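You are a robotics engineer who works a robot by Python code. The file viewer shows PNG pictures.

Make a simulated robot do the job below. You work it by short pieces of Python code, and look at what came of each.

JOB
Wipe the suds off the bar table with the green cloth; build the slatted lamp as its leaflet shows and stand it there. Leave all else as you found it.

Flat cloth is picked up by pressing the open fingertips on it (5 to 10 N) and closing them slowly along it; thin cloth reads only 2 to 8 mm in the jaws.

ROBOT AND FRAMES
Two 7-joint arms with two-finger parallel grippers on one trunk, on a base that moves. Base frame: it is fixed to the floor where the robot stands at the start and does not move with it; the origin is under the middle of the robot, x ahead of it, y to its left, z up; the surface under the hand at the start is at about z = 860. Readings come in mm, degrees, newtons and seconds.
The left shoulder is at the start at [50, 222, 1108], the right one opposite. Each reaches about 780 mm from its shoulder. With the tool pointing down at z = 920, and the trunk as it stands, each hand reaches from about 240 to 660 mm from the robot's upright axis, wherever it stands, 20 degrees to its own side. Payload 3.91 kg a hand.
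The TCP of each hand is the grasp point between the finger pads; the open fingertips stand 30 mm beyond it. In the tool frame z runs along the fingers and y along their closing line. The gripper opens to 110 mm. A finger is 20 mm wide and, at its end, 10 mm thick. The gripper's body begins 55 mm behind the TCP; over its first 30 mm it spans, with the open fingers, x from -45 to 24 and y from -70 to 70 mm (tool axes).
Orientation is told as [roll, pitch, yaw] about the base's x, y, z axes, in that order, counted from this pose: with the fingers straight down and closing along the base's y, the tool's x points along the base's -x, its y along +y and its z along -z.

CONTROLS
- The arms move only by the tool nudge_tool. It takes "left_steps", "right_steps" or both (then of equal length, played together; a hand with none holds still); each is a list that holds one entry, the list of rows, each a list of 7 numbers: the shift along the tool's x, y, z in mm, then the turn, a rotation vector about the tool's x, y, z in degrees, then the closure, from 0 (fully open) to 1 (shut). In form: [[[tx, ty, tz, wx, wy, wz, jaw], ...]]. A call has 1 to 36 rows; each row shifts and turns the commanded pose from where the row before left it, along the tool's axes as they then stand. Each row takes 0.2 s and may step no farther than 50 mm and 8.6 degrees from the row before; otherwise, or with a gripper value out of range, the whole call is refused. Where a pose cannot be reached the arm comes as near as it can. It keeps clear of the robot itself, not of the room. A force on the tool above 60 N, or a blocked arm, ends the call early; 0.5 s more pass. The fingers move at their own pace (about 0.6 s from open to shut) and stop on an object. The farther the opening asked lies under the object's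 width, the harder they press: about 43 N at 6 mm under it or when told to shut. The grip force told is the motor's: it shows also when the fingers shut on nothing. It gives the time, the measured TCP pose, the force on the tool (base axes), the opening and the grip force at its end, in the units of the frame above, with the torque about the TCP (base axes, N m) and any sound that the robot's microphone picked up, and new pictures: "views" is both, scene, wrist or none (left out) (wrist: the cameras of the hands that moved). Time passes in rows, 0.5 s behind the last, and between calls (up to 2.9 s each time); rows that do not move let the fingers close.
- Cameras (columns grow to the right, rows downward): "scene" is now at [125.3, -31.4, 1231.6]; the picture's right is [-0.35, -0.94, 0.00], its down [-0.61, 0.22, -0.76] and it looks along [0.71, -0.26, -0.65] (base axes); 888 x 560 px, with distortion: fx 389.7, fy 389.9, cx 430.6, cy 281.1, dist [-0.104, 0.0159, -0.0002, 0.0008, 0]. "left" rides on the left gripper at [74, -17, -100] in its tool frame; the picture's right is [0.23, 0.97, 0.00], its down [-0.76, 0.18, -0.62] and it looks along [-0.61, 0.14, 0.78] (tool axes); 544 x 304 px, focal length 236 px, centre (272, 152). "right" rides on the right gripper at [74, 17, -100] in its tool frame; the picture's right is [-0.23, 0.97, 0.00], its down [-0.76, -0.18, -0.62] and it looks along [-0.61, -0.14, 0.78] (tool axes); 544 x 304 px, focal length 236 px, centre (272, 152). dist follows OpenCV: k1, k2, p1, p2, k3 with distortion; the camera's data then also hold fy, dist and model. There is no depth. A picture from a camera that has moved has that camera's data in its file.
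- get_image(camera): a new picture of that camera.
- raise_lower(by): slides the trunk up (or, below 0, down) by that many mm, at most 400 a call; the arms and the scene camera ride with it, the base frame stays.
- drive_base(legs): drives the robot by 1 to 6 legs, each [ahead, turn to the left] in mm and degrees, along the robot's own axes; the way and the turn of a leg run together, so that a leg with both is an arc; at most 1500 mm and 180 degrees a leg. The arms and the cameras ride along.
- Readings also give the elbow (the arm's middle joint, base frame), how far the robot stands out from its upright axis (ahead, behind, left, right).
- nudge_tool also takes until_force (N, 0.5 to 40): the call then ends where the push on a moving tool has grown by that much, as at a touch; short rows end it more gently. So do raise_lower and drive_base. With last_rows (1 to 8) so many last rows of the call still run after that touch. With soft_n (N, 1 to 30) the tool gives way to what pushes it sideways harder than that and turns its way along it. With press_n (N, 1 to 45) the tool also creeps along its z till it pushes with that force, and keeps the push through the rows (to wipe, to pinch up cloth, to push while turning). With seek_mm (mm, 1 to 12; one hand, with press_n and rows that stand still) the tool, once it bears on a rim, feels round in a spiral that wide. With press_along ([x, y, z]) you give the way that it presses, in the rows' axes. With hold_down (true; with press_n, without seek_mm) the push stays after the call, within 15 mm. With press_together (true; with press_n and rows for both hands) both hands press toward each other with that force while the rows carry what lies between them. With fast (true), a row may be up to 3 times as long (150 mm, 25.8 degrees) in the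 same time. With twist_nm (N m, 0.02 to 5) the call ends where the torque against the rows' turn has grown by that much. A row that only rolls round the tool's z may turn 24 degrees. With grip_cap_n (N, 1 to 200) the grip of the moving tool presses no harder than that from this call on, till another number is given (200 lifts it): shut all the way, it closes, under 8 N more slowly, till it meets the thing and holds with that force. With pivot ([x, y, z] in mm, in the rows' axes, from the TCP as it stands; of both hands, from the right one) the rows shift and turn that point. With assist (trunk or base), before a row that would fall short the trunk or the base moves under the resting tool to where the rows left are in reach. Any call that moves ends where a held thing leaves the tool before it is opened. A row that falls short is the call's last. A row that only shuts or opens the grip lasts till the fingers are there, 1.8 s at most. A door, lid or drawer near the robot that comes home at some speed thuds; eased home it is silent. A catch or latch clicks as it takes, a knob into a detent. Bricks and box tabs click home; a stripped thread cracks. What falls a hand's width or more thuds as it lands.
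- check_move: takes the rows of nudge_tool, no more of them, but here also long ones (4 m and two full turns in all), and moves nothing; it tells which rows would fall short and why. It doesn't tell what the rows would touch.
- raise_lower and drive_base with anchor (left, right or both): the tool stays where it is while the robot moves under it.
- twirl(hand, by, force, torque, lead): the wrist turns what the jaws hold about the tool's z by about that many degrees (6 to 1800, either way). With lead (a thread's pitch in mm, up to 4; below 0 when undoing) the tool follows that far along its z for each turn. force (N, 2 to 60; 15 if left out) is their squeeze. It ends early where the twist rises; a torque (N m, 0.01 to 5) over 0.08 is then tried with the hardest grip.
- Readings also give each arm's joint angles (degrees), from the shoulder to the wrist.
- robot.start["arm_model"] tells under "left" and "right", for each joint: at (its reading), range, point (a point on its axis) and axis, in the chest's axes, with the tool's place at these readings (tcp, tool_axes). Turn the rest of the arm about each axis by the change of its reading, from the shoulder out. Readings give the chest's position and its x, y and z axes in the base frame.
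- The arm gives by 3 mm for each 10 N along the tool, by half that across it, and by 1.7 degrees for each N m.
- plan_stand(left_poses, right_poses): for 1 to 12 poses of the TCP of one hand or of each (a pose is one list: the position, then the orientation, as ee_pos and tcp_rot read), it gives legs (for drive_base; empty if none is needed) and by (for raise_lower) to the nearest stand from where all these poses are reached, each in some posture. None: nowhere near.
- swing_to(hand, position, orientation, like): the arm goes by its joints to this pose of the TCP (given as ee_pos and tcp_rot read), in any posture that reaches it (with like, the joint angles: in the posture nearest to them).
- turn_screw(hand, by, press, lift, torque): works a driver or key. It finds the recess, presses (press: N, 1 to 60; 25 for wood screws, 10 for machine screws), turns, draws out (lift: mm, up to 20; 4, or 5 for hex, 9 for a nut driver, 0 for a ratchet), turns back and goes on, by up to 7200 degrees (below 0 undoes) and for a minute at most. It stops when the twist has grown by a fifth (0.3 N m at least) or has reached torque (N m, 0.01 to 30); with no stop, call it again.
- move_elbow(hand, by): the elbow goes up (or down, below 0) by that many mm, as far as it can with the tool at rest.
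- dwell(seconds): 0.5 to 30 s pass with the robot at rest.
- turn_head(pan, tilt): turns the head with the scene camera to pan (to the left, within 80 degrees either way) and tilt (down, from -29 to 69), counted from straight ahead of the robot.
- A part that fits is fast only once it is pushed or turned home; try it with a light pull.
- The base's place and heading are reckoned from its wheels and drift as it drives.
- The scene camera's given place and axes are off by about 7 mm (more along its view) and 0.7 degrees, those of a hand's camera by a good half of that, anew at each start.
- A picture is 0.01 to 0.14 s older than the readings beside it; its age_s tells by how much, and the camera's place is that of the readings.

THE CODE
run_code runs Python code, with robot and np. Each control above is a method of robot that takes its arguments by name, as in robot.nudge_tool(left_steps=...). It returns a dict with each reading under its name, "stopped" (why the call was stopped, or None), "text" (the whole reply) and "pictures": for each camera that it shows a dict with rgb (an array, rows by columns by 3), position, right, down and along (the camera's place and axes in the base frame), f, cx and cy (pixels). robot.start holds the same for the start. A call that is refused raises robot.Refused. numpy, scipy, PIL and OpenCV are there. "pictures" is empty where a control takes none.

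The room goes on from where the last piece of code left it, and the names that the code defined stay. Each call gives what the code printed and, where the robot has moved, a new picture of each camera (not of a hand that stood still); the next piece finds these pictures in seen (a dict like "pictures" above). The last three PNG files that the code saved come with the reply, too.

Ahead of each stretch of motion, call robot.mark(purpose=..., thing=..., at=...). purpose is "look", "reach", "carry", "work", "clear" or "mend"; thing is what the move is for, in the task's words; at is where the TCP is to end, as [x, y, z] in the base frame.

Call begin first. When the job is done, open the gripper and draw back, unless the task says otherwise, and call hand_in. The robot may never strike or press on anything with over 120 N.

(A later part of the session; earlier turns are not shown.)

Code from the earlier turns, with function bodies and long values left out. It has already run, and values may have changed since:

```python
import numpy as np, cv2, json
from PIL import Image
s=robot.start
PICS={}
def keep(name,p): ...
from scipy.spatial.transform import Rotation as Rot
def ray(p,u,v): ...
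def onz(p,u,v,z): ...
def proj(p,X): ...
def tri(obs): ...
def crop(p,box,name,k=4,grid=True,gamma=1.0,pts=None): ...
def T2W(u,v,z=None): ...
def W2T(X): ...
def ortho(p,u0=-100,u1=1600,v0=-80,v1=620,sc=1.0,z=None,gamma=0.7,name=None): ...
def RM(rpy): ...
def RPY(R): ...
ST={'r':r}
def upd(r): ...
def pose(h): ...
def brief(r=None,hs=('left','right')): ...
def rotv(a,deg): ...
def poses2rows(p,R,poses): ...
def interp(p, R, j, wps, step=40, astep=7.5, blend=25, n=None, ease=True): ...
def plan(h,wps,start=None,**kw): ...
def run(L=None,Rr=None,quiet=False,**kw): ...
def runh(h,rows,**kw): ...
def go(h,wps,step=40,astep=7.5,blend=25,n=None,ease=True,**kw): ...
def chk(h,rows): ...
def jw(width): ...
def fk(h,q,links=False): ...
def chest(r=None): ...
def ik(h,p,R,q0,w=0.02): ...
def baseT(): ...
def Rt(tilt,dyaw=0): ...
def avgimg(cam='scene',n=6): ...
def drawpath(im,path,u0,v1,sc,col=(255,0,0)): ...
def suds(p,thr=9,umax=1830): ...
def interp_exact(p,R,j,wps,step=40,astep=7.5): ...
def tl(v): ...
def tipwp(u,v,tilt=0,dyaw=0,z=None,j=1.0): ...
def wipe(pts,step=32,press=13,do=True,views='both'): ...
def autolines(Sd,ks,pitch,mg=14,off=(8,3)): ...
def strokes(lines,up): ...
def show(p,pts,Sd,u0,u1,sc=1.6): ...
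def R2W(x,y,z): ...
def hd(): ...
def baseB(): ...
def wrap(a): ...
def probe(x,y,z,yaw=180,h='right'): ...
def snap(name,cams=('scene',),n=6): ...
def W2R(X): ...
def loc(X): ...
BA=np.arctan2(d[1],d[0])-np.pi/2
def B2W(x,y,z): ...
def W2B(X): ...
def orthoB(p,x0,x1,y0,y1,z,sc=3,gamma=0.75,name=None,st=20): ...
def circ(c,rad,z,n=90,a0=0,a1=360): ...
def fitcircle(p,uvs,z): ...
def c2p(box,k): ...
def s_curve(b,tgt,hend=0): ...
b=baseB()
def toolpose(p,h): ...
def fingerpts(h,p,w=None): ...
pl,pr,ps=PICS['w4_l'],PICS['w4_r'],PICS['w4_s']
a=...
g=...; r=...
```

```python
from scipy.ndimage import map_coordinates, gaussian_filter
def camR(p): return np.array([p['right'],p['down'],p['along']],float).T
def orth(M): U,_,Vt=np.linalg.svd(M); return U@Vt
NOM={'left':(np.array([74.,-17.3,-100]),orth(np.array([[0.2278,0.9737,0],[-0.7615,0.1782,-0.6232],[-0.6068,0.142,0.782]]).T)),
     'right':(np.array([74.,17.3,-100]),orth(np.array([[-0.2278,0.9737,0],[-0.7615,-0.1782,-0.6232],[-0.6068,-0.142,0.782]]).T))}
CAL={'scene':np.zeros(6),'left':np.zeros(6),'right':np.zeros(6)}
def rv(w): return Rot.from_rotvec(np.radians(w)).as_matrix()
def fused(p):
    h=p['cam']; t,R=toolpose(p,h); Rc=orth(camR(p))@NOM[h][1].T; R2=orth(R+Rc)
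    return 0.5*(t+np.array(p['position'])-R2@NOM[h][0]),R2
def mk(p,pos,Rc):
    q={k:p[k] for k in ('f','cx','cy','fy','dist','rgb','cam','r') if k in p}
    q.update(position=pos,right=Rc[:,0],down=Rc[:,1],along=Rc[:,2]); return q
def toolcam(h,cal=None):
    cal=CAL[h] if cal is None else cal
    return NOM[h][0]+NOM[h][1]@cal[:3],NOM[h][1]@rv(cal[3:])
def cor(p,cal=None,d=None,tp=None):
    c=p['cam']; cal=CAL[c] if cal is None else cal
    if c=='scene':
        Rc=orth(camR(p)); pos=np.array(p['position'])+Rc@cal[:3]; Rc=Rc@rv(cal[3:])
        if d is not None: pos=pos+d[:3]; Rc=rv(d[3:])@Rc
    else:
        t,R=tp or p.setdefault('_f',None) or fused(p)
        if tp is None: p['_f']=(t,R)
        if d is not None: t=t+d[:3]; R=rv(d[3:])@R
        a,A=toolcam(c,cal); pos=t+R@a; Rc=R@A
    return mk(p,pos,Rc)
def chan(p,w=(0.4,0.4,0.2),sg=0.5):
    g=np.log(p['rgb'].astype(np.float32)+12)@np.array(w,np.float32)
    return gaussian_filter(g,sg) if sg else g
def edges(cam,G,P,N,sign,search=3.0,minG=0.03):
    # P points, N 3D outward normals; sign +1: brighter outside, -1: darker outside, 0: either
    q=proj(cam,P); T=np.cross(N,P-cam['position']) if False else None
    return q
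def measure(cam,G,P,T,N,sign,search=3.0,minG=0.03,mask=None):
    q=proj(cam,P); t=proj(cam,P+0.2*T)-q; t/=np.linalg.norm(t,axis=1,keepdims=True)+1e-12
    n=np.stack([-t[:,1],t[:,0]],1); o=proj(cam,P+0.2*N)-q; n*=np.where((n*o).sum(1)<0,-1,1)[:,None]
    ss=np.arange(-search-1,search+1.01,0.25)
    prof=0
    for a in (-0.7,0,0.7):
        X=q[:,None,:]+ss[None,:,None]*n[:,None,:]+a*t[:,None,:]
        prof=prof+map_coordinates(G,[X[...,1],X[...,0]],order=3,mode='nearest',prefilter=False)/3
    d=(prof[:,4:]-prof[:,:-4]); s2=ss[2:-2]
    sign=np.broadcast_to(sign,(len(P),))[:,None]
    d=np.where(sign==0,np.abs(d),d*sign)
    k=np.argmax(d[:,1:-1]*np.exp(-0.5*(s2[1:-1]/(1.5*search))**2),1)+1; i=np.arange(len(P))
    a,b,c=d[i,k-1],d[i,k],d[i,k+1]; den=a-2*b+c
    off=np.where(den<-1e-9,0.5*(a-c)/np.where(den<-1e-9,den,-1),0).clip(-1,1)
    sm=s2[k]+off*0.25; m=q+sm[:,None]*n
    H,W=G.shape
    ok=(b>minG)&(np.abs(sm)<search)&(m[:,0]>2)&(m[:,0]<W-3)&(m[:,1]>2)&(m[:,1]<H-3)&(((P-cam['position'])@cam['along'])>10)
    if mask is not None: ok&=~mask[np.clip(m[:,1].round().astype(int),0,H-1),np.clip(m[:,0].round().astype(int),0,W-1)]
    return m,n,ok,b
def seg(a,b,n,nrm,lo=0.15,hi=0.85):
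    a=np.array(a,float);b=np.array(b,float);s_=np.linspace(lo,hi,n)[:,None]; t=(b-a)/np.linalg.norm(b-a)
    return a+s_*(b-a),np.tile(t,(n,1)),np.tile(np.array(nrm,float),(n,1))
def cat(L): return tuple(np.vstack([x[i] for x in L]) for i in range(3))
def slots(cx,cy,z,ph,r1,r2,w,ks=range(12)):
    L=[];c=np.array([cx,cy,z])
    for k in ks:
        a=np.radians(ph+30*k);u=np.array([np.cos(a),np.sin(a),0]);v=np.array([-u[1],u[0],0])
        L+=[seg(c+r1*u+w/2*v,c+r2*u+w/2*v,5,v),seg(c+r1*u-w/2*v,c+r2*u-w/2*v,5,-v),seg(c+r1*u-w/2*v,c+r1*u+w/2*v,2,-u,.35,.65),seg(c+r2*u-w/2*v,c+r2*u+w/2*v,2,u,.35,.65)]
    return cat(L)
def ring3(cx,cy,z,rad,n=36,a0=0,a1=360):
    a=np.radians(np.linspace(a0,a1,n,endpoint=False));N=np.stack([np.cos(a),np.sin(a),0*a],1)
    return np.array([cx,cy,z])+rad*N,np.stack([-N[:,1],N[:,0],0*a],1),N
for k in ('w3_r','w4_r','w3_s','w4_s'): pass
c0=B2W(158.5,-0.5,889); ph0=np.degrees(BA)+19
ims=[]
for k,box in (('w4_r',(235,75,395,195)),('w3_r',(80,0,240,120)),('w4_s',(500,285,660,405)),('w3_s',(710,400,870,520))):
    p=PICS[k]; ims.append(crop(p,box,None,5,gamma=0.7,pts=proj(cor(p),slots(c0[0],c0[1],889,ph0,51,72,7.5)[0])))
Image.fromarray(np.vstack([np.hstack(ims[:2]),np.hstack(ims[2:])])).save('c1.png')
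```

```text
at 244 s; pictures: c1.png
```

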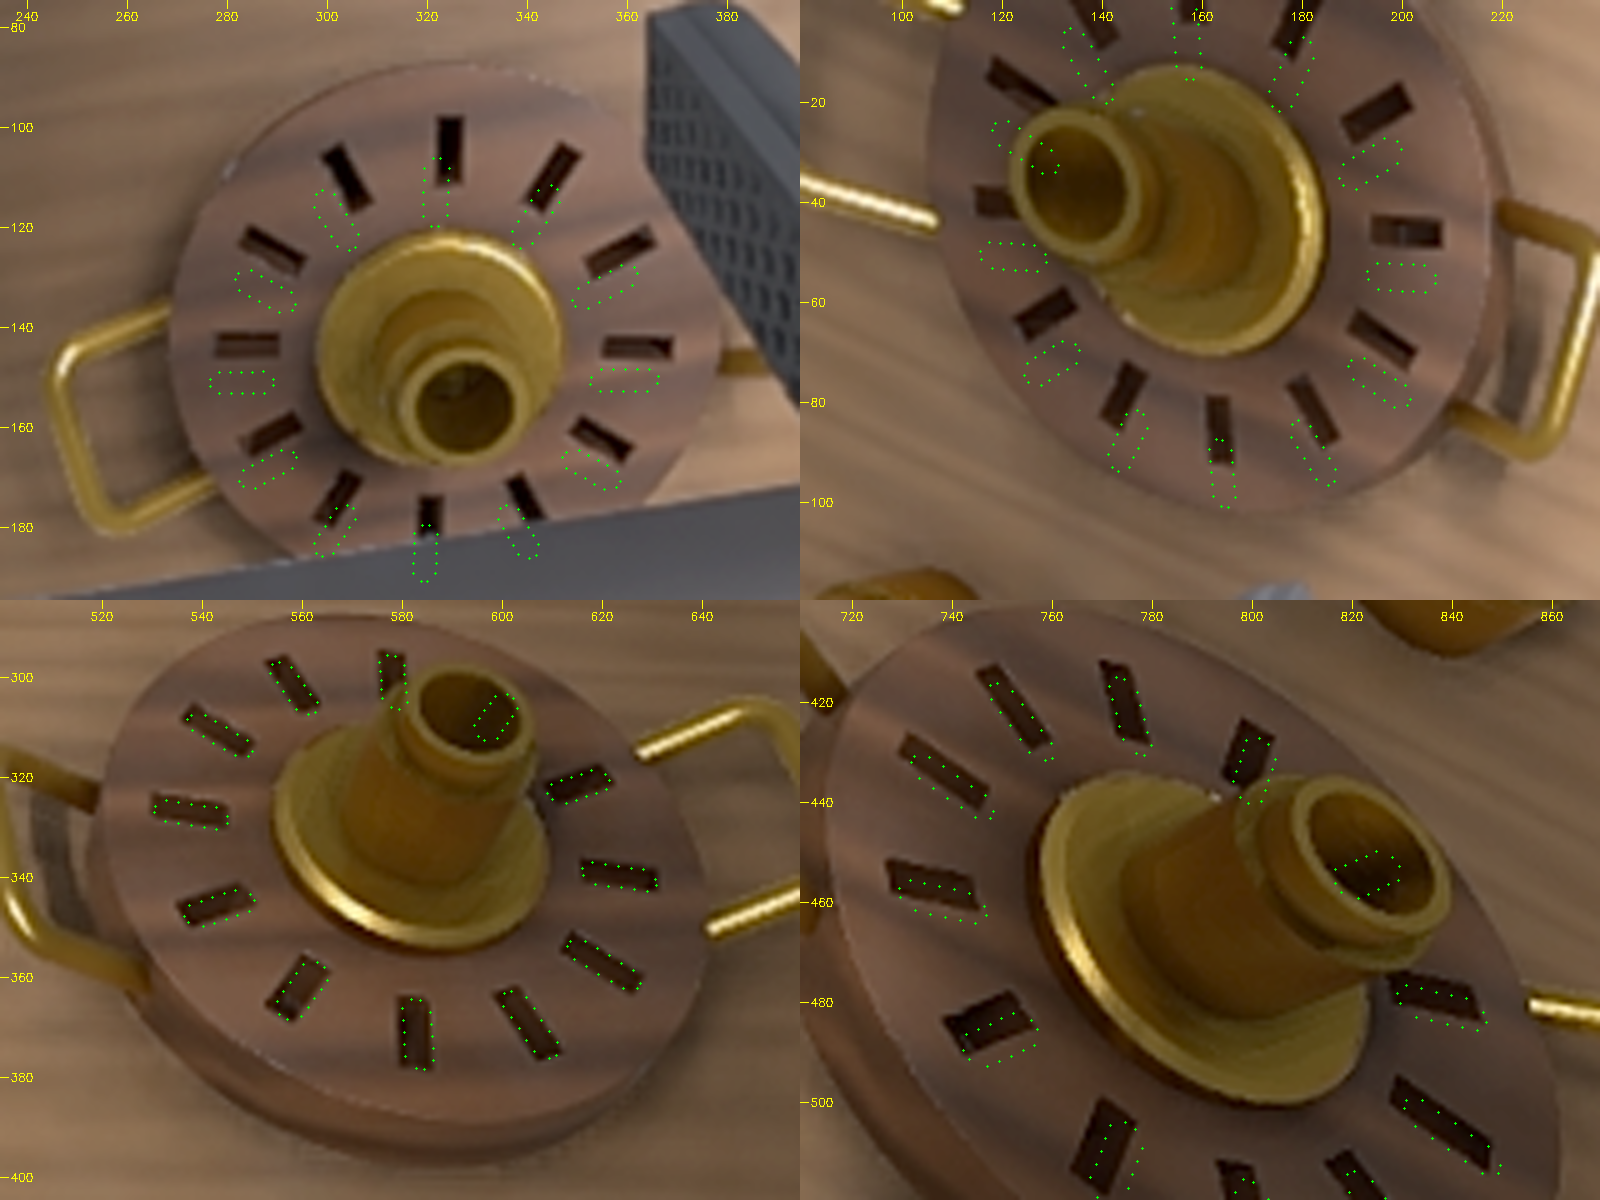

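```python
for k in ('w1_s','w3_s','w4_s'): PICS[k]['cam']='scene'
a=orthoB(cor(PICS['w4_s']),110,440,280,740,882,sc=3.3)
Image.fromarray(a).save('c1.png')
a=orthoB(cor(PICS['w4_l']),110,440,280,740,882,sc=3.3)
Image.fromarray(a).save('c2.png')
a=orthoB(cor(PICS['w3_s']),110,440,280,740,882,sc=3.3)
Image.fromarray(a).save('c3.png')
```

```text
at 244 s; pictures: c1.png, c2.png, c3.png
```

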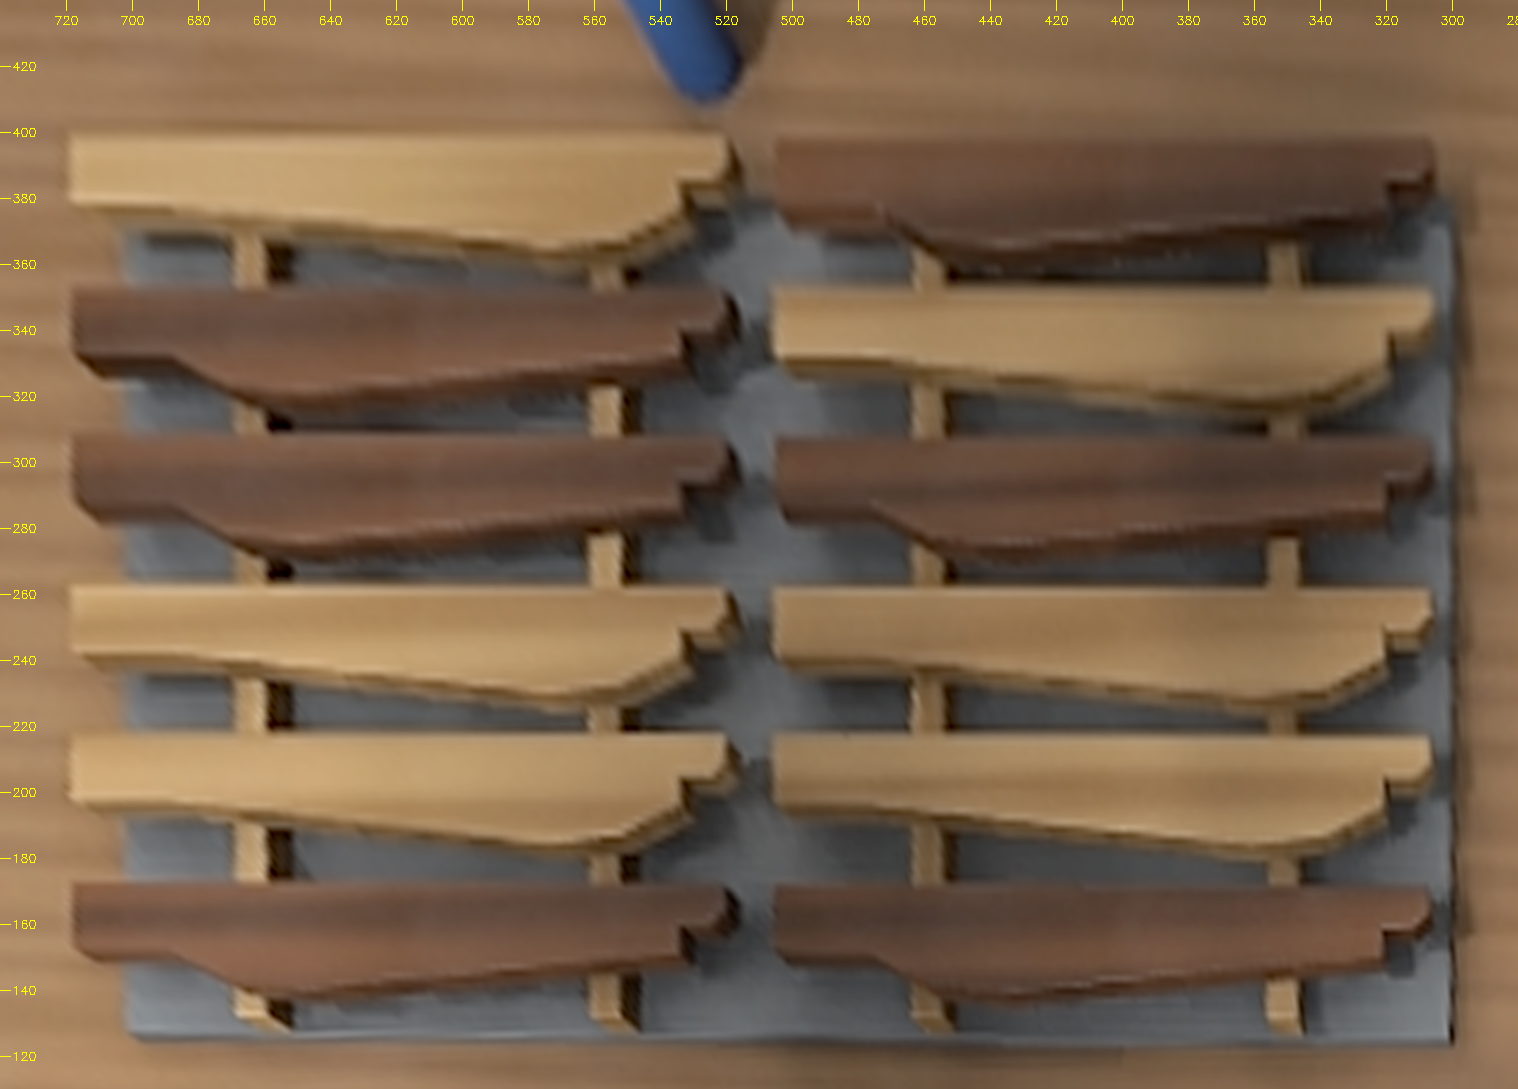

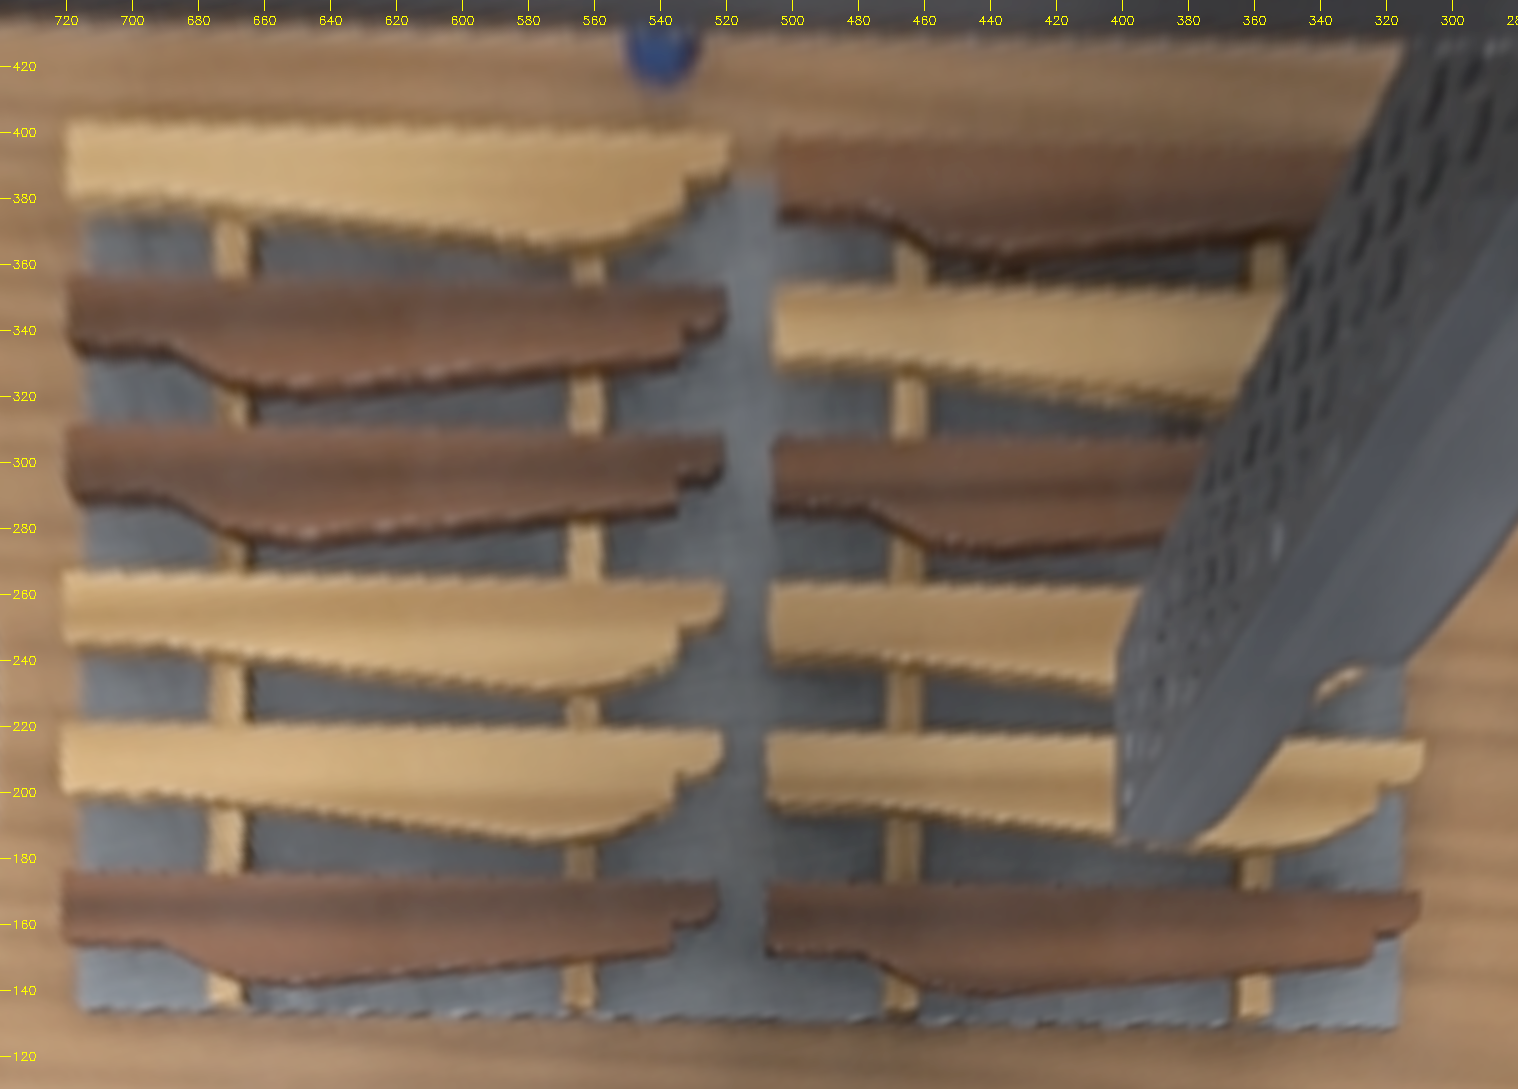

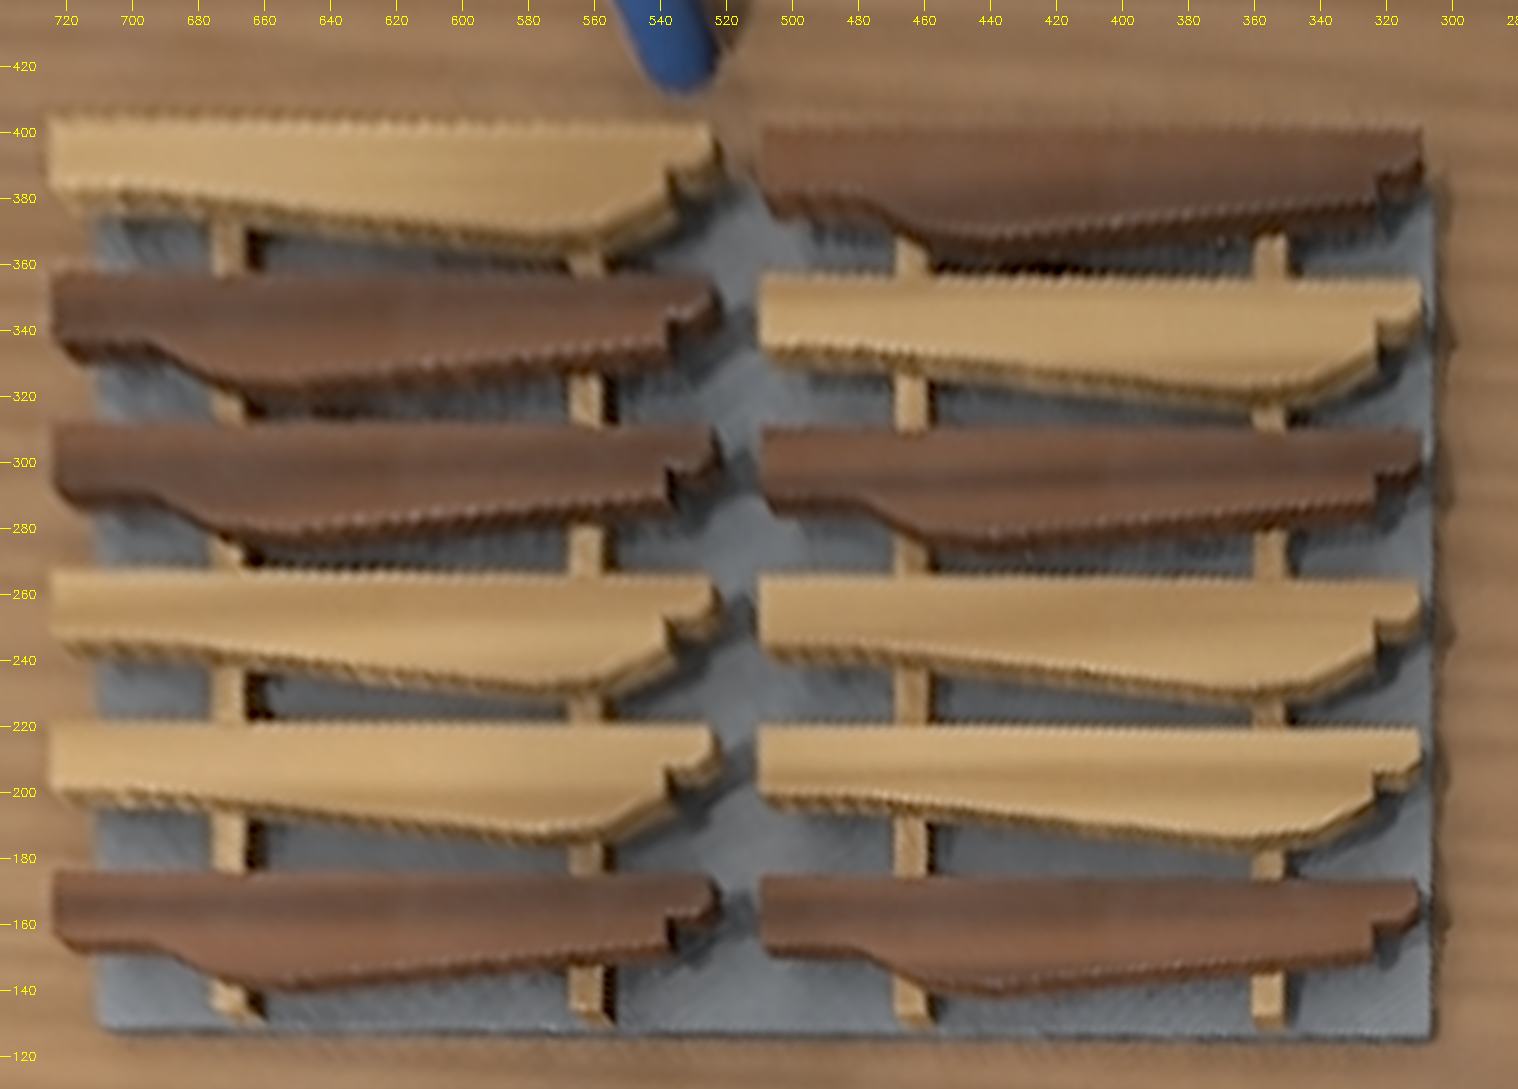

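```python
class Prob:
    def __init__(s): s.v={};s.m={};s.sg={};s.obs=[]
    def add(s,k,val,sig):
        if k not in s.v: s.v[k]=np.array(val,float).ravel().copy(); s.m[k]=s.v[k].copy(); s.sg[k]=np.broadcast_to(np.array(sig,float),s.v[k].shape).copy()
    def solve(s,verbose=True,it=8):
        ks=list(s.v); ix={};n=0
        for k in ks: ix[k]=np.arange(n,n+len(s.v[k])); n+=len(s.v[k])
        for _ in range(it):
            H=np.zeros((n,n));g=np.zeros(n)
            for k in ks: H[ix[k],ix[k]]+=1/s.sg[k]**2; g[ix[k]]+=(s.v[k]-s.m[k])/s.sg[k]**2
            for name,keys,f,sig,neff in s.obs:
                r0=f(s.v); J=[];I=[]
                if len(r0)==0: continue
                for k in keys:
                    for i in range(len(s.v[k])):
                        if s.sg[k][i]<1e-5: continue
                        s.v[k][i]+=1e-3; J.append((f(s.v)-r0)/1e-3); s.v[k][i]-=1e-3; I.append(ix[k][i])
                J=np.array(J).T; w=1/sig**2/(1+(r0/(2*max(sig,np.median(np.abs(r0)))))**2)*min(1,neff/len(r0))
                H[np.ix_(I,I)]+=J.T@(w[:,None]*J); g[I]+=J.T@(w*r0)
            dx=-np.linalg.solve(H,g)
            for k in ks: s.v[k]+=dx[ix[k]]
            if np.abs(dx).max()<2e-3: break
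        C=np.linalg.inv(H); s.sd={k:np.sqrt(np.diag(C)[ix[k]]) for k in ks}
        if verbose:
            for name,keys,f,sig,neff in s.obs: r0=f(s.v); print('  %-14s n=%d med=%.2f rms=%.2f'%(name,len(r0),np.median(np.abs(r0)),np.sqrt(np.mean(r0**2))))
    def show(s,*ks):
        for k in ks: print(k,np.round(s.v[k],2).tolist(),'+-',np.round(s.sd[k],2).tolist())
def gmask(h,p):
    m=np.zeros((304,544),np.uint8); cam=cor(p); t,R=fused(p); w=p['r'][h+'_grip_width']
    for sg in (-1,1):
        P=[t+R@[x,sg*(w/2+y),z] for x in (-13,13) for y in (-2,17) for z in (33,-50)]
        cv2.fillConvexPoly(m,cv2.convexHull(proj(cam,P).astype(np.int32)),1)
    poly=[(0,220),(80,160),(452,217),(544,300),(544,304),(0,304)] if h=='left' else [(20,304),(78,214),(468,155),(544,200),(544,304)]
    cv2.fillPoly(m,[np.array(poly,np.int32)],1); return m>0
def standT(v,st,P):
    if st is None: return P
    x,y,a=v[st]; c=B2W(0,200,0); return (P-c)@rv([0,0,a]).T+c+[x,y,0]
def addedges(pb,name,key,model,mkeys,st,sign,G=None,search=2.5,shift=12,sig=0.3,neff=40,minG=0.05,mask=None):
    p=PICS[key]; c=p['cam']; pb.add('d_'+key,np.zeros(6),[0.7]*3+[0.07]*3)
    cam=cor(p,pb.v[c],pb.v['d_'+key]); G=chan(p) if G is None else G
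    if c!='scene': mask=gmask(c,p) if mask is None else (mask|gmask(c,p))
    P,T,N=model(pb.v); P=standT(pb.v,st,P)
    best=(-1,0,0)
    if shift:
        q=proj(cam,P); o=proj(cam,P+0.3*N)-q; o/=np.linalg.norm(o,axis=1,keepdims=True)+1e-9
        Gs=gaussian_filter(G,0.7)
        for dx in np.arange(-shift,shift+.1,1):
            for dy in np.arange(-shift,shift+.1,1):
                a=q+[dx,dy]+o; b=q+[dx,dy]-o
                d=(map_coordinates(Gs,[a[:,1],a[:,0]],order=1,mode='nearest')-map_coordinates(Gs,[b[:,1],b[:,0]],order=1,mode='nearest'))*sign
                sc=np.clip(d,-0.3,0.3).sum()
                if sc>best[0]: best=(sc,dx,dy)
        cam=dict(cam,cx=cam['cx']+best[1],cy=cam['cy']+best[2])
    m,n,ok,b=measure(cam,G,P,T,N,sign,search,minG,mask)
    m,n=m[ok],n[ok]
    def f(v): return ((proj(cor(p,v[c],v['d_'+key]),standT(v,st,model(v)[0][ok]))-m)*n).sum(1)
    pb.obs=[o for o in pb.obs if o[0]!=name]+[(name,[c,'d_'+key]+list(mkeys)+([st] if st else []),f,sig,neff)]
    return m
LIGHT=[(1,0),(1,1),(2,0),(2,1),(4,0),(5,1)]; DARK=[(0,0),(0,1),(3,0),(3,1),(4,1),(5,0)]   # (row, col) col 0 = right
def slatframe(v,row,col):
    x,y,z,a=v['rack']; pit,cp,Ls=v['rackd']; u=np.array([np.cos(np.radians(a)),np.sin(np.radians(a)),0]); w=np.array([-u[1],u[0],0])
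    return np.array([x,y,z])+row*pit*u+col*cp*w,u,w,Ls     # bottom end of straight edge, top face
def m_slats(ends):
    def f(v):
        L=[]
        for row,col in LIGHT:
            o,u,w,Ls=slatframe(v,row,col)
            L.append(seg(o,o-Ls*w,14,u,0.03,0.97))
            if 'b' in ends[col]: L.append(seg(o,o-20*u,4,w,0.2,0.8))
            if 't' in ends[col]: L.append(seg(o-Ls*w,o-Ls*w-9*u,3,-w,0.25,0.75))
        return cat(L)
    return f
def m_slots(ks,key='lamp'): return lambda v: slots(*v[key],*v['slot'],ks=ks)
def m_bore(key='lamp'): return lambda v: ring3(v[key][0],v[key][1],v[key][2]+v['stem'][0],v['stem'][1],24)
pb=Prob()
pb.add('scene',np.zeros(6),[3.5,3.5,6,.45,.45,.45])
for h in ('left','right'): pb.add(h,np.zeros(6),[2.2,2.2,3.5,.3,.3,.3])
pb.add('lamp',[c0[0],c0[1],889,ph0],[20,20,10,5]); pb.add('slot',[51,72,7.5],3); pb.add('stem',[61,14],5)
o=B2W(172,505,882); pb.add('rack',[*o,np.degrees(BA)],[20,20,10,5]); pb.add('rackd',[45.2,213,198],3)
pb.add('st1',[0,0,0],[8,8,1]); pb.add('st3',[0,0,0],[5,5,1]); pb.add('pad',[10,30,55],[1,0.7,0.3])
def addfinger(pb,name,key,h,pts,lines,sig=0.5):
    p=PICS[key]; c=p['cam']; dw=(p['r'][h+'_grip_width']-110)/2
    if c!=h: pb.add('d_'+key,np.zeros(6),[0.7]*3+[0.07]*3); pb.add('t_'+key+h,np.zeros(3),0.9)
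    def f(v):
        if c==h: cam=mk(p,*toolcam(h,v[h])); W=lambda X:np.array(X,float)
        else: cam=cor(p,v[c],v['d_'+key]); t,R=toolpose(p,h); W=lambda X:t+v['t_'+key+h]+R@np.array(X,float)
        a,z,y=v['pad']; y=y+dw; out=[]
        for sx,sy,uv in pts: out+=list(proj(cam,W([sx*a,sy*y,z]))[0]-uv)
        for sx,sy,uv in lines:
            A,B=proj(cam,[W([sx*a,sy*y,z]),W([sx*a,sy*y,-35])]); t_=(B-A)/np.linalg.norm(B-A); d=np.array(uv)-A; out.append(t_[0]*d[1]-t_[1]*d[0])
        return np.array(out)
    pb.obs=[o for o in pb.obs if o[0]!=name]+[(name,[c,'pad']+([] if c==h else ['d_'+key,'t_'+key+h]),f,sig,99)]
addfinger(pb,'fR','w4_r','right',[(1,-1,(180.1,116.0)),(-1,-1,(192.5,140.1)),(1,1,(363.9,77.0)),(-1,1,(363.6,106.4))],[(1,-1,(122.3,212.3)),(-1,-1,(163.9,206.4)),(1,1,(433,164.1)),(-1,1,(402.3,169.5))])
addfinger(pb,'fL','w4_l','left',[(1,-1,(181.1,84.1)),(-1,-1,(181.4,111.4)),(1,1,(358.5,122.0)),(-1,1,(346.3,145.1))],[(-1,-1,(143.3,173.5)),(-1,1,(373.3,210.1)),(1,1,(410.8,215.4))])
addfinger(pb,'fS4','w4_s','right',[(-1,-1,(773.7,273.2)),(1,-1,(790.0,283.0))],[(-1,-1,(804.8,193.5)),(1,-1,(824.0,199.5))])
def allobs(shift):
    addedges(pb,'sl4r','w4_r',m_slots([0,2,3,4,5,6,7,8,9,10]),['lamp','slot'],None,1,shift=shift)
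    addedges(pb,'sl3r','w3_r',m_slots([0,1,2,3,4,5,11]),['lamp','slot'],'st3',1,shift=shift)
    addedges(pb,'sl4s','w4_s',m_slots([0,1,2,3,4,5,6,7,8,9]),['lamp','slot'],None,1,shift=shift/3)
    addedges(pb,'sl3s','w3_s',m_slots([0,1,2,3,4,5,6,7]),['lamp','slot'],'st3',1,shift=shift/2)
    addedges(pb,'sl1s','w1_s',m_slots([0,1,2,3,4,5,6,7,8,9]),['lamp','slot'],'st1',1,shift=shift/3)
    for k,st,en in (('w4_s',None,('b','b')),('w3_s','st3',('b','b')),('w1_s','st1',('b','b')),('w4_l',None,('b','bt'))):
        addedges(pb,'ra'+k,k,m_slats(en),['rack','rackd'],st,-1,shift=shift/3)
allobs(12); pb.solve(False); allobs(0)
for k,st in (('w4_r',None),('w3_r','st3'),('w4_s',None),('w3_s','st3'),('w1_s','st1')): addedges(pb,'bo'+k,k,m_bore(),['lamp','stem'],st,1,shift=3,neff=10)
pb.solve(); pb.show('scene','left','right','lamp','slot','stem','rack','rackd','pad','st1','st3')
print(W2B(pb.v['lamp'][:3]),W2B(pb.v['rack'][:3]))
```

```text
fR             n=12 med=0.17 rms=0.25
  fL             n=11 med=0.13 rms=0.31
  fS4            n=6 med=0.14 rms=0.17
  sl4r           n=124 med=0.23 rms=0.37
  sl3r           n=92 med=0.14 rms=0.21
  sl4s           n=140 med=0.10 rms=0.16
  sl3s           n=112 med=0.16 rms=0.22
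  sl1s           n=140 med=0.11 rms=0.16
  raw4_s         n=105 med=0.10 rms=0.16
  raw3_s         n=104 med=0.08 rms=0.14
  raw1_s         n=105 med=0.08 rms=0.28
  raw4_l         n=99 med=0.07 rms=0.15
  bow4_r         n=24 med=0.12 rms=0.16
  bow3_r         n=24 med=0.03 rms=0.06
  bow4_s         n=24 med=0.04 rms=0.06
  bow3_s         n=24 med=0.16 rms=0.17
  bow1_s         n=24 med=0.08 rms=0.13
scene [-0.72, -0.55, -0.06, -0.37, 0.09, 0.44] +- [1.19, 1.07, 1.13, 0.08, 0.1, 0.08]
left [0.62, 1.16, 0.11, 0.32, -0.06, -0.05] +- [0.43, 0.55, 0.87, 0.13, 0.16, 0.09]
right [0.94, 2.11, 4.69, -0.41, 0.06, -0.21] +- [0.3, 0.51, 0.84, 0.11, 0.11, 0.09]
lamp [576.05, -244.8, 893.33, -0.9] +- [0.8, 0.79, 1.53, 0.1]
slot [50.39, 71.45, 7.98] +- [0.19, 0.25, 0.09]
stem [60.14, 13.01] +- [0.23, 0.07]
rack [761.5, 224.57, 880.14, -19.82] +- [1.19, 1.05, 1.7, 0.1]
rackd [45.09, 214.09, 200.04] +- [0.16, 0.72, 0.8]
pad [9.44, 30.11, 55.22] +- [0.09, 0.65, 0.26]
st1 [-2.41, -0.75, -0.2] +- [1.18, 1.32, 0.11]
st3 [-0.38, 0.81, -0.05] +- [0.98, 0.96, 0.09]
[151.4   3.5 893.3] [173.  507.7 880.1]
at 244 s; pictures: none, as the robot has not moved
```

```python
for c in CAL: CAL[c]=pb.v[c].copy()
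def camof(key,st=None):
    p=PICS[key]; cam=cor(p,d=pb.v.get('d_'+key))
    if st:
        x,y,a=pb.v[st]; c=B2W(0,200,0); Q=rv([0,0,a]).T
        cam=mk(p,Q@(cam['position']-c-[x,y,0])+c,Q@camR(cam))
    return cam
C1,C3,C4,R3,R4,L4=camof('w1_s','st1'),camof('w3_s','st3'),camof('w4_s'),camof('w3_r','st3'),camof('w4_r'),camof('w4_l')
def cropat(cam,X,rad=30,k=8,gamma=0.7,pts=None,ry=None):
    u,v=proj(cam,X)[0].round().astype(int); H,W=cam['rgb'].shape[:2]; ry=ry or rad
    x0=int(np.clip(u-rad,0,W-2*rad)); y0=int(np.clip(v-ry,0,H-2*ry))
    return crop(cam,(x0,y0,x0+2*rad,y0+2*ry),None,k,gamma=gamma,pts=None if pts is None else proj(cam,pts))
def savegrid(rows,name): Image.fromarray(np.vstack([np.hstack(r_) for r_ in rows])).save(name+'.png')
savegrid([[cropat(c,B2W(440,540,890),25) for c in (C1,C3,C4)],[cropat(c,B2W(325,-82,885),25) for c in (C3,C4,R3)],[cropat(c,B2W(232,222,895),25) for c in (C3,C4,L4)]],'c1')
```

```text
at 244 s; pictures: c1.png
```

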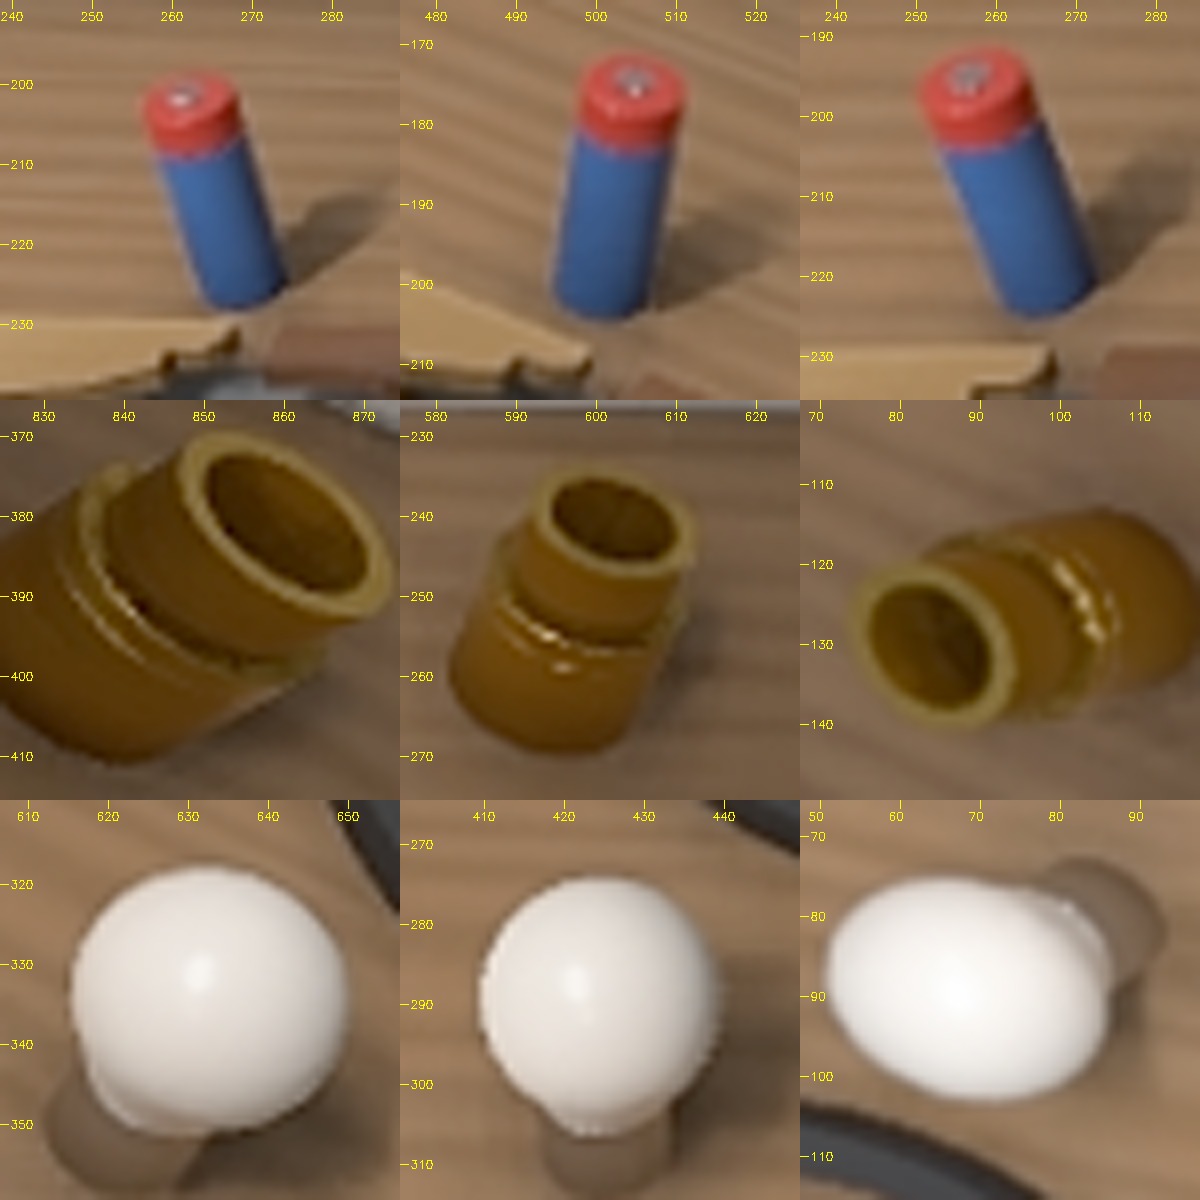

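```python
X,e=tri([(C1,262.4,202.2),(C3,504.6,175.6),(C4,257.4,196.0)]); print('bat top',W2B(X),e); BT=X
print('bat bottom front',W2B(onz(C4,265.3,225.5,860)),W2B(onz(C3,500.3,204.6,860)))
X,e=tri([(C3,860.3,381),(C4,602.3,240.5),(R3,84.2,130.2)]); print('sock top',W2B(X),e); SK=X
X,e=tri([(C3,632.5,334.3),(C4,424.5,289.0),(L4,68.5,89),(R3,278,147.5)]); print('bulb c',W2B(X),e); BU=X
def rings(c,L): return np.vstack([ring3(c[0],c[1],z,r_,20)[0] for r_,z in L])
def sph(cam,c,rad):
    d=c-cam['position'];d/=np.linalg.norm(d);a=np.cross(d,[0,0,1.]);a/=np.linalg.norm(a);b=np.cross(d,a);t=np.linspace(0,2*np.pi,24)[:,None]
    return c+rad*(np.cos(t)*a+np.sin(t)*b)
savegrid([[cropat(c,BT-[0,0,30],25,pts=rings(BT,[(12,BT[2]),(12,860)])) for c in (C1,C3,C4)],
 [cropat(c,SK-[0,0,25],33,6,pts=rings(SK,[(17.5,SK[2]),(13.5,SK[2]),(21,860),(21,SK[2]-18)]))[:396] for c in (C3,C4,R3)] and [cv2.resize(cropat(c,SK-[0,0,25],33,6,pts=rings(SK,[(17.5,SK[2]),(13.5,SK[2]),(21,860),(21,SK[2]-18)])),(400,400)) for c in (C3,C4,R3)],
 [cropat(c,BU-[0,0,15],25,pts=np.vstack([sph(c,BU,22.5),rings(BU,[(13,860)])])) for c in (C3,C4,L4)]],'c1')
tb=B2W(272,-342,860)
savegrid([[cropat(c,tb+[0,0,80],65,5,pts=rings(tb,[(42,860),(42,1020)])) for c in (C1,C4)]],'c2')
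```

```text
bat top [452.  541.5 916.6] [0.2296973362592821, 0.20778688151660404, 0.036247109625748106]
bat bottom front [432.1 538.  860. ] [433.6 533.9 860. ]
sock top [326.4 -77.6 908.6] [0.2312894939899999, 0.24329182543426336, 0.13972047424476586]
bulb c [224.9 223.5 905.9] [0.24566186456637001, 0.5130895183849514, 0.9043028450683506, 0.8550719390773582]
at 244 s; pictures: c1.png, c2.png
```

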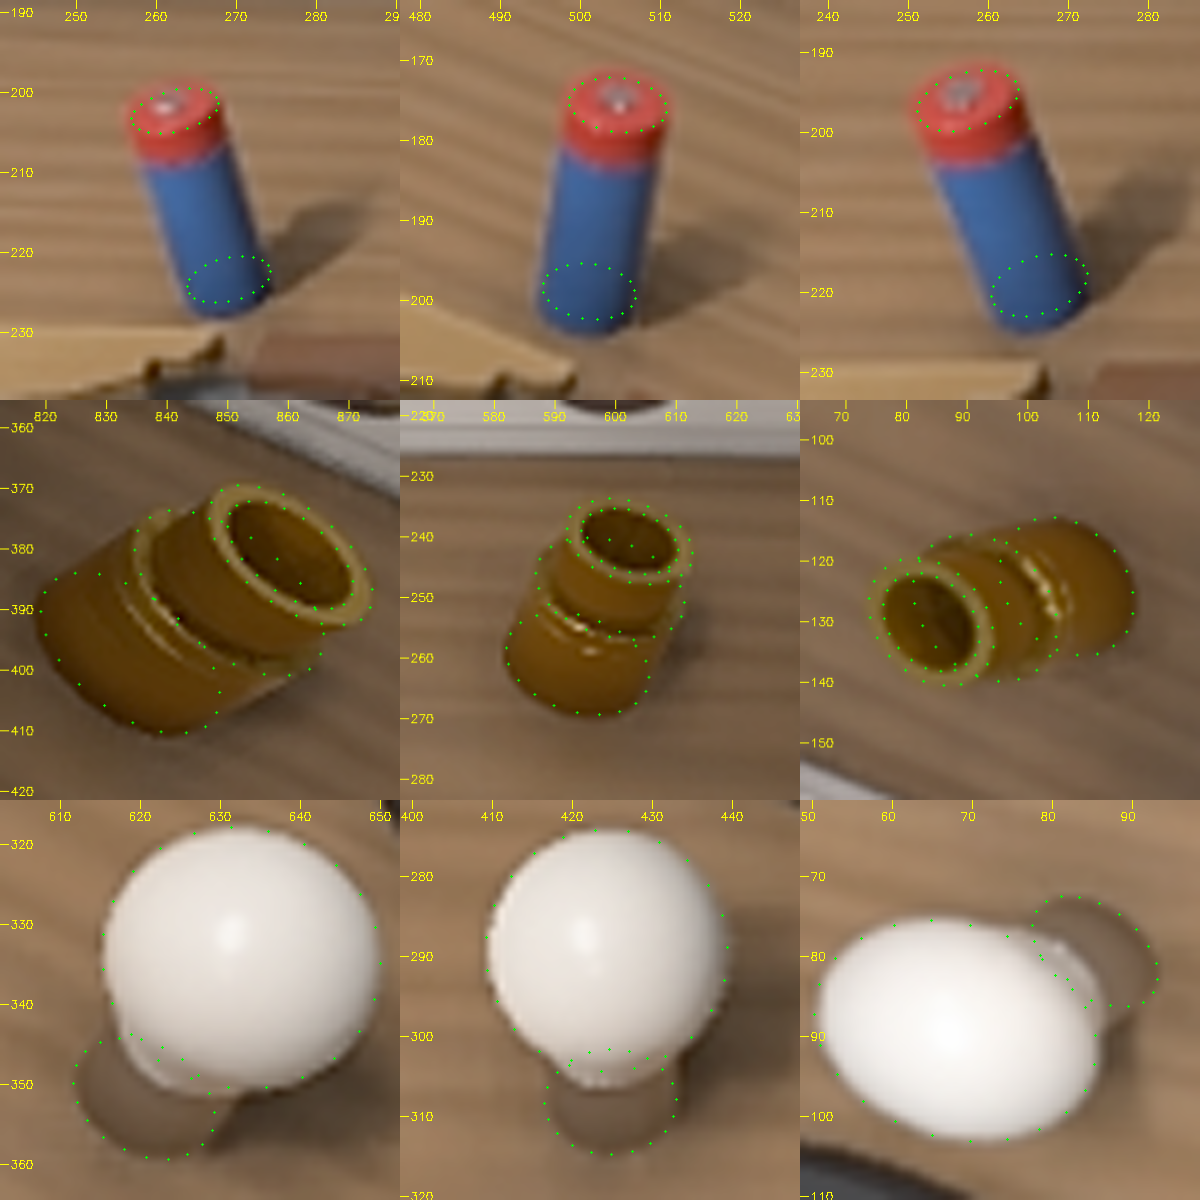

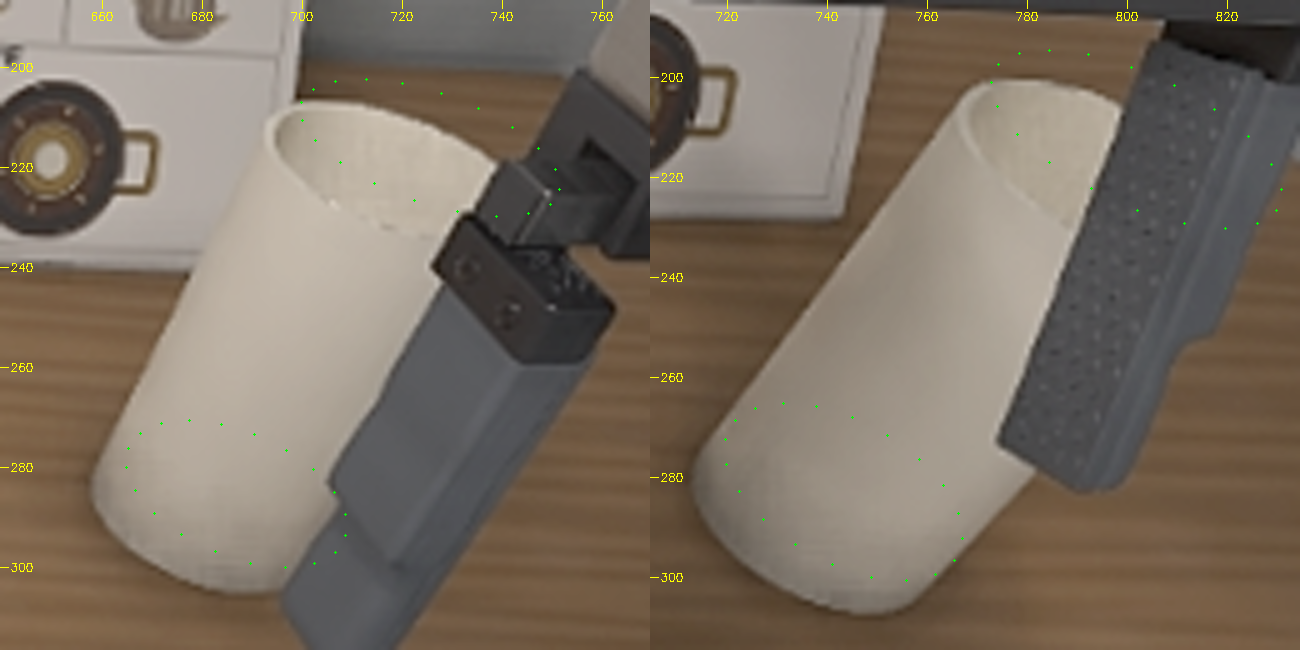

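```python
YB=np.degrees(BA)
def RB(yaw,tilt=0): return RM([0,-tilt,YB+yaw])
def standchest(e,y,hdg,zc=1235): return B2W(e,y,zc),rv([0,0,YB+hdg])
def wristd(h,c,C,p,R):
    sh=c+C@[50,222.2 if h=='left' else -222.2,0]; return np.linalg.norm(p-190*R[:,2]-sh)
for (yr,hg,zc) in [(214,-30,1200),(330,-26,1235),(350,-26,1235),(370,-28,1235),(350,-26,1200),(370,-24,1200)]:
    c,C=standchest(-275,yr,hg,zc)
    dl=[wristd('left',c,C,B2W(163+45*k,y,896),RB(90)) for k,y in ((5,705),(4,705),(5,491),(0,491))]
    out=[]
    for lamp in ((151,3),(110,85)):
        ins=[wristd('right',c,C,B2W(lamp[0]+61*np.cos(a),lamp[1]+61*np.sin(a),1090),RB(0)) for a in np.radians(np.arange(12)*30+19)]
        top=[wristd('right',c,C,B2W(lamp[0]+61*np.cos(a),lamp[1]+61*np.sin(a),1280),RB(0)) for a in np.radians(np.arange(12)*30+19)]
        side=[wristd('right',c,C,B2W(lamp[0]+105*np.cos(a),lamp[1]+105*np.sin(a),1100),RB(0)) for a in np.radians(np.arange(12)*30+19)]
        out.append((int(min(ins)),int(max(ins)),int(max(top)),int(max(side))))
    print(yr,hg,zc,'left',np.array(dl),'right',out)
c,C=chest()
for t in (35,40,45):
    R=RB(9,t); print(t,wristd('left',c,C,B2W(445,539,912)-18*R[:,2],R))
print('socket',wristd('right',c,C,B2W(326,-78,897),RB(0)),'bulb',wristd('right',c,C,B2W(225,223,925),RB(0)),'tube',[wristd('right',c,C,B2W(260,-335,1010),RB(-34,t)) for t in (0,10,15)])
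```

```text
214 -30 1200 left [613.5 576.7 532.6 324.7] right [(441, 559, 616, 603), (408, 527, 587, 572)]
330 -26 1235 left [576.3 536.  541.8 331.5] right [(431, 552, 598, 597), (380, 500, 551, 545)]
350 -26 1235 left [569.8 529.  542.8 333.1] right [(436, 557, 603, 601), (381, 502, 552, 547)]
370 -28 1235 left [559.7 518.7 538.2 329.7] right [(449, 570, 615, 615), (391, 512, 562, 557)]
350 -26 1200 left [561.7 520.2 534.3 319. ] right [(441, 561, 617, 606), (387, 506, 568, 551)]
370 -24 1200 left [560.2 518.1 542.6 328.6] right [(438, 558, 615, 603), (381, 501, 563, 546)]
35 577.6627848226884
40 566.8817787655344
45 557.8311045853053
socket 575.9741122440597 bulb 519.8332816162726 tube [np.float64(587.878629616979), np.float64(555.1370502522085), np.float64(539.2575222999169)]
at 244 s; pictures: none, as the robot has not moved
```

```python
_pc={}
def pose(h):
    r=ST['r']; key=(h,r['time'])
    if key not in _pc:
        g=robot.get_image(camera=h)['pictures'][h]; p=dict(g,cam=h,r=r); _pc[key]=fused(p)
    t,R=_pc[key]; return t.copy(),R.copy()
def pB(h):
    t,R=pose(h); e=RPY(rv([0,0,-YB])@R); return np.round(W2B(t),1).tolist(),np.round(e,2).tolist()
def both(wl,wr,step=42,astep=7.5,blend=30,**kw):
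    n=max(len(plan('left',wl,step=step,astep=astep,blend=blend)),len(plan('right',wr,step=step,astep=astep,blend=blend)))
    return plan('left',wl,step=step,astep=astep,blend=blend,n=n),plan('right',wr,step=step,astep=astep,blend=blend,n=n)
def chk2(L,Rr): return robot.check_move(left_steps=[L[:36]],right_steps=[Rr[:36]])['text']
LAMP=pb.v['lamp'].copy()
robot.mark(purpose='reach',thing='lamp base and battery',at=[LAMP[0],LAMP[1],1000])
r=upd(robot.raise_lower(by=-55)); brief(r,[])
Rbat=RB(9,40); G=B2W(446,539.5,920); Tbat=G-19*Rbat[:,2]
L,Rr=both([(Tbat-55*Rbat[:,2],Rbat,jw(60))],[(np.array([LAMP[0],LAMP[1],1005]),RB(0),jw(75))])
print(len(L),chk2(L,Rr))
r=run(L,Rr); o=snap('a1',('scene','left','right'))
print(pB('left'),pB('right'))
cl,cr=cor(o['left']),cor(o['right'])
crop(cl,(122,0,422,200),'c1',5,gamma=0.7,pts=proj(cl,rings(G,[(12.3,922),(12.3,860)])))
crop(cr,(122,0,422,200),'c2',5,gamma=0.7,pts=proj(cr,np.vstack([slots(*LAMP,*pb.v['slot'])[0],rings(LAMP,[(13,953.5),(17.2,953.5)])])));
```

```text
t 244.8 stopped None base [241.8, 94.3, -19.6] chest z 1184.0
  >> stops so far: 2
10 left hand would fall short: row 9, 10 (row 9: joint 1, 2 at its end (1 is at the shoulder); short by 5.0 mm and 0.0 degrees; another posture of the arm reaches the last pose; with assist the robot looks for a place from which the rows are in reach)
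t 247.0 stopped None base [241.8, 94.3, -19.6] chest z 1179.7
  left [963.2, 182.4, 986.0] [0.2, -37.2, -10.8] F [0.2, 0.5, 0.3] M [0.0, 0.0, -0.03] w 61.9 0.0 q [-66.3, 146.9, 35.2, 72.4, -88.2, 31.4, -126.8] el [644.5, 351.3, 1268.3]
  right [571.0, -245.4, 1007.6] [-0.1, 1.3, -19.3] F [0.0, 1.1, 0.1] M [0.0, 0.0, -0.02] w 76.2 0.1 q [-49.6, 142.2, 39.7, 107.5, -63.0, 62.9, -131.6] el [339.2, -359.1, 1323.5]
  >> left hand out of reach, approached as far as the arm can: row 9 (row 9: joint 1, 2 at its end (1 is at the shoulder); short by 6.0 mm and 1.0 degrees)
  >> left joints allow a turn about the tool's z of: [40.0, -300.0]
  >> right joints allow a turn about the tool's z of: [300.0, -40.0]
  >> stops so far: 2
([377.4, 532.5, 986.5], [0.23, -37.25, 8.29]) ([146.5, 1.2, 1007.8], [-0.14, 1.25, -0.12])
at 247 s; pictures: scene, right, left, c1.png, c2.png
```

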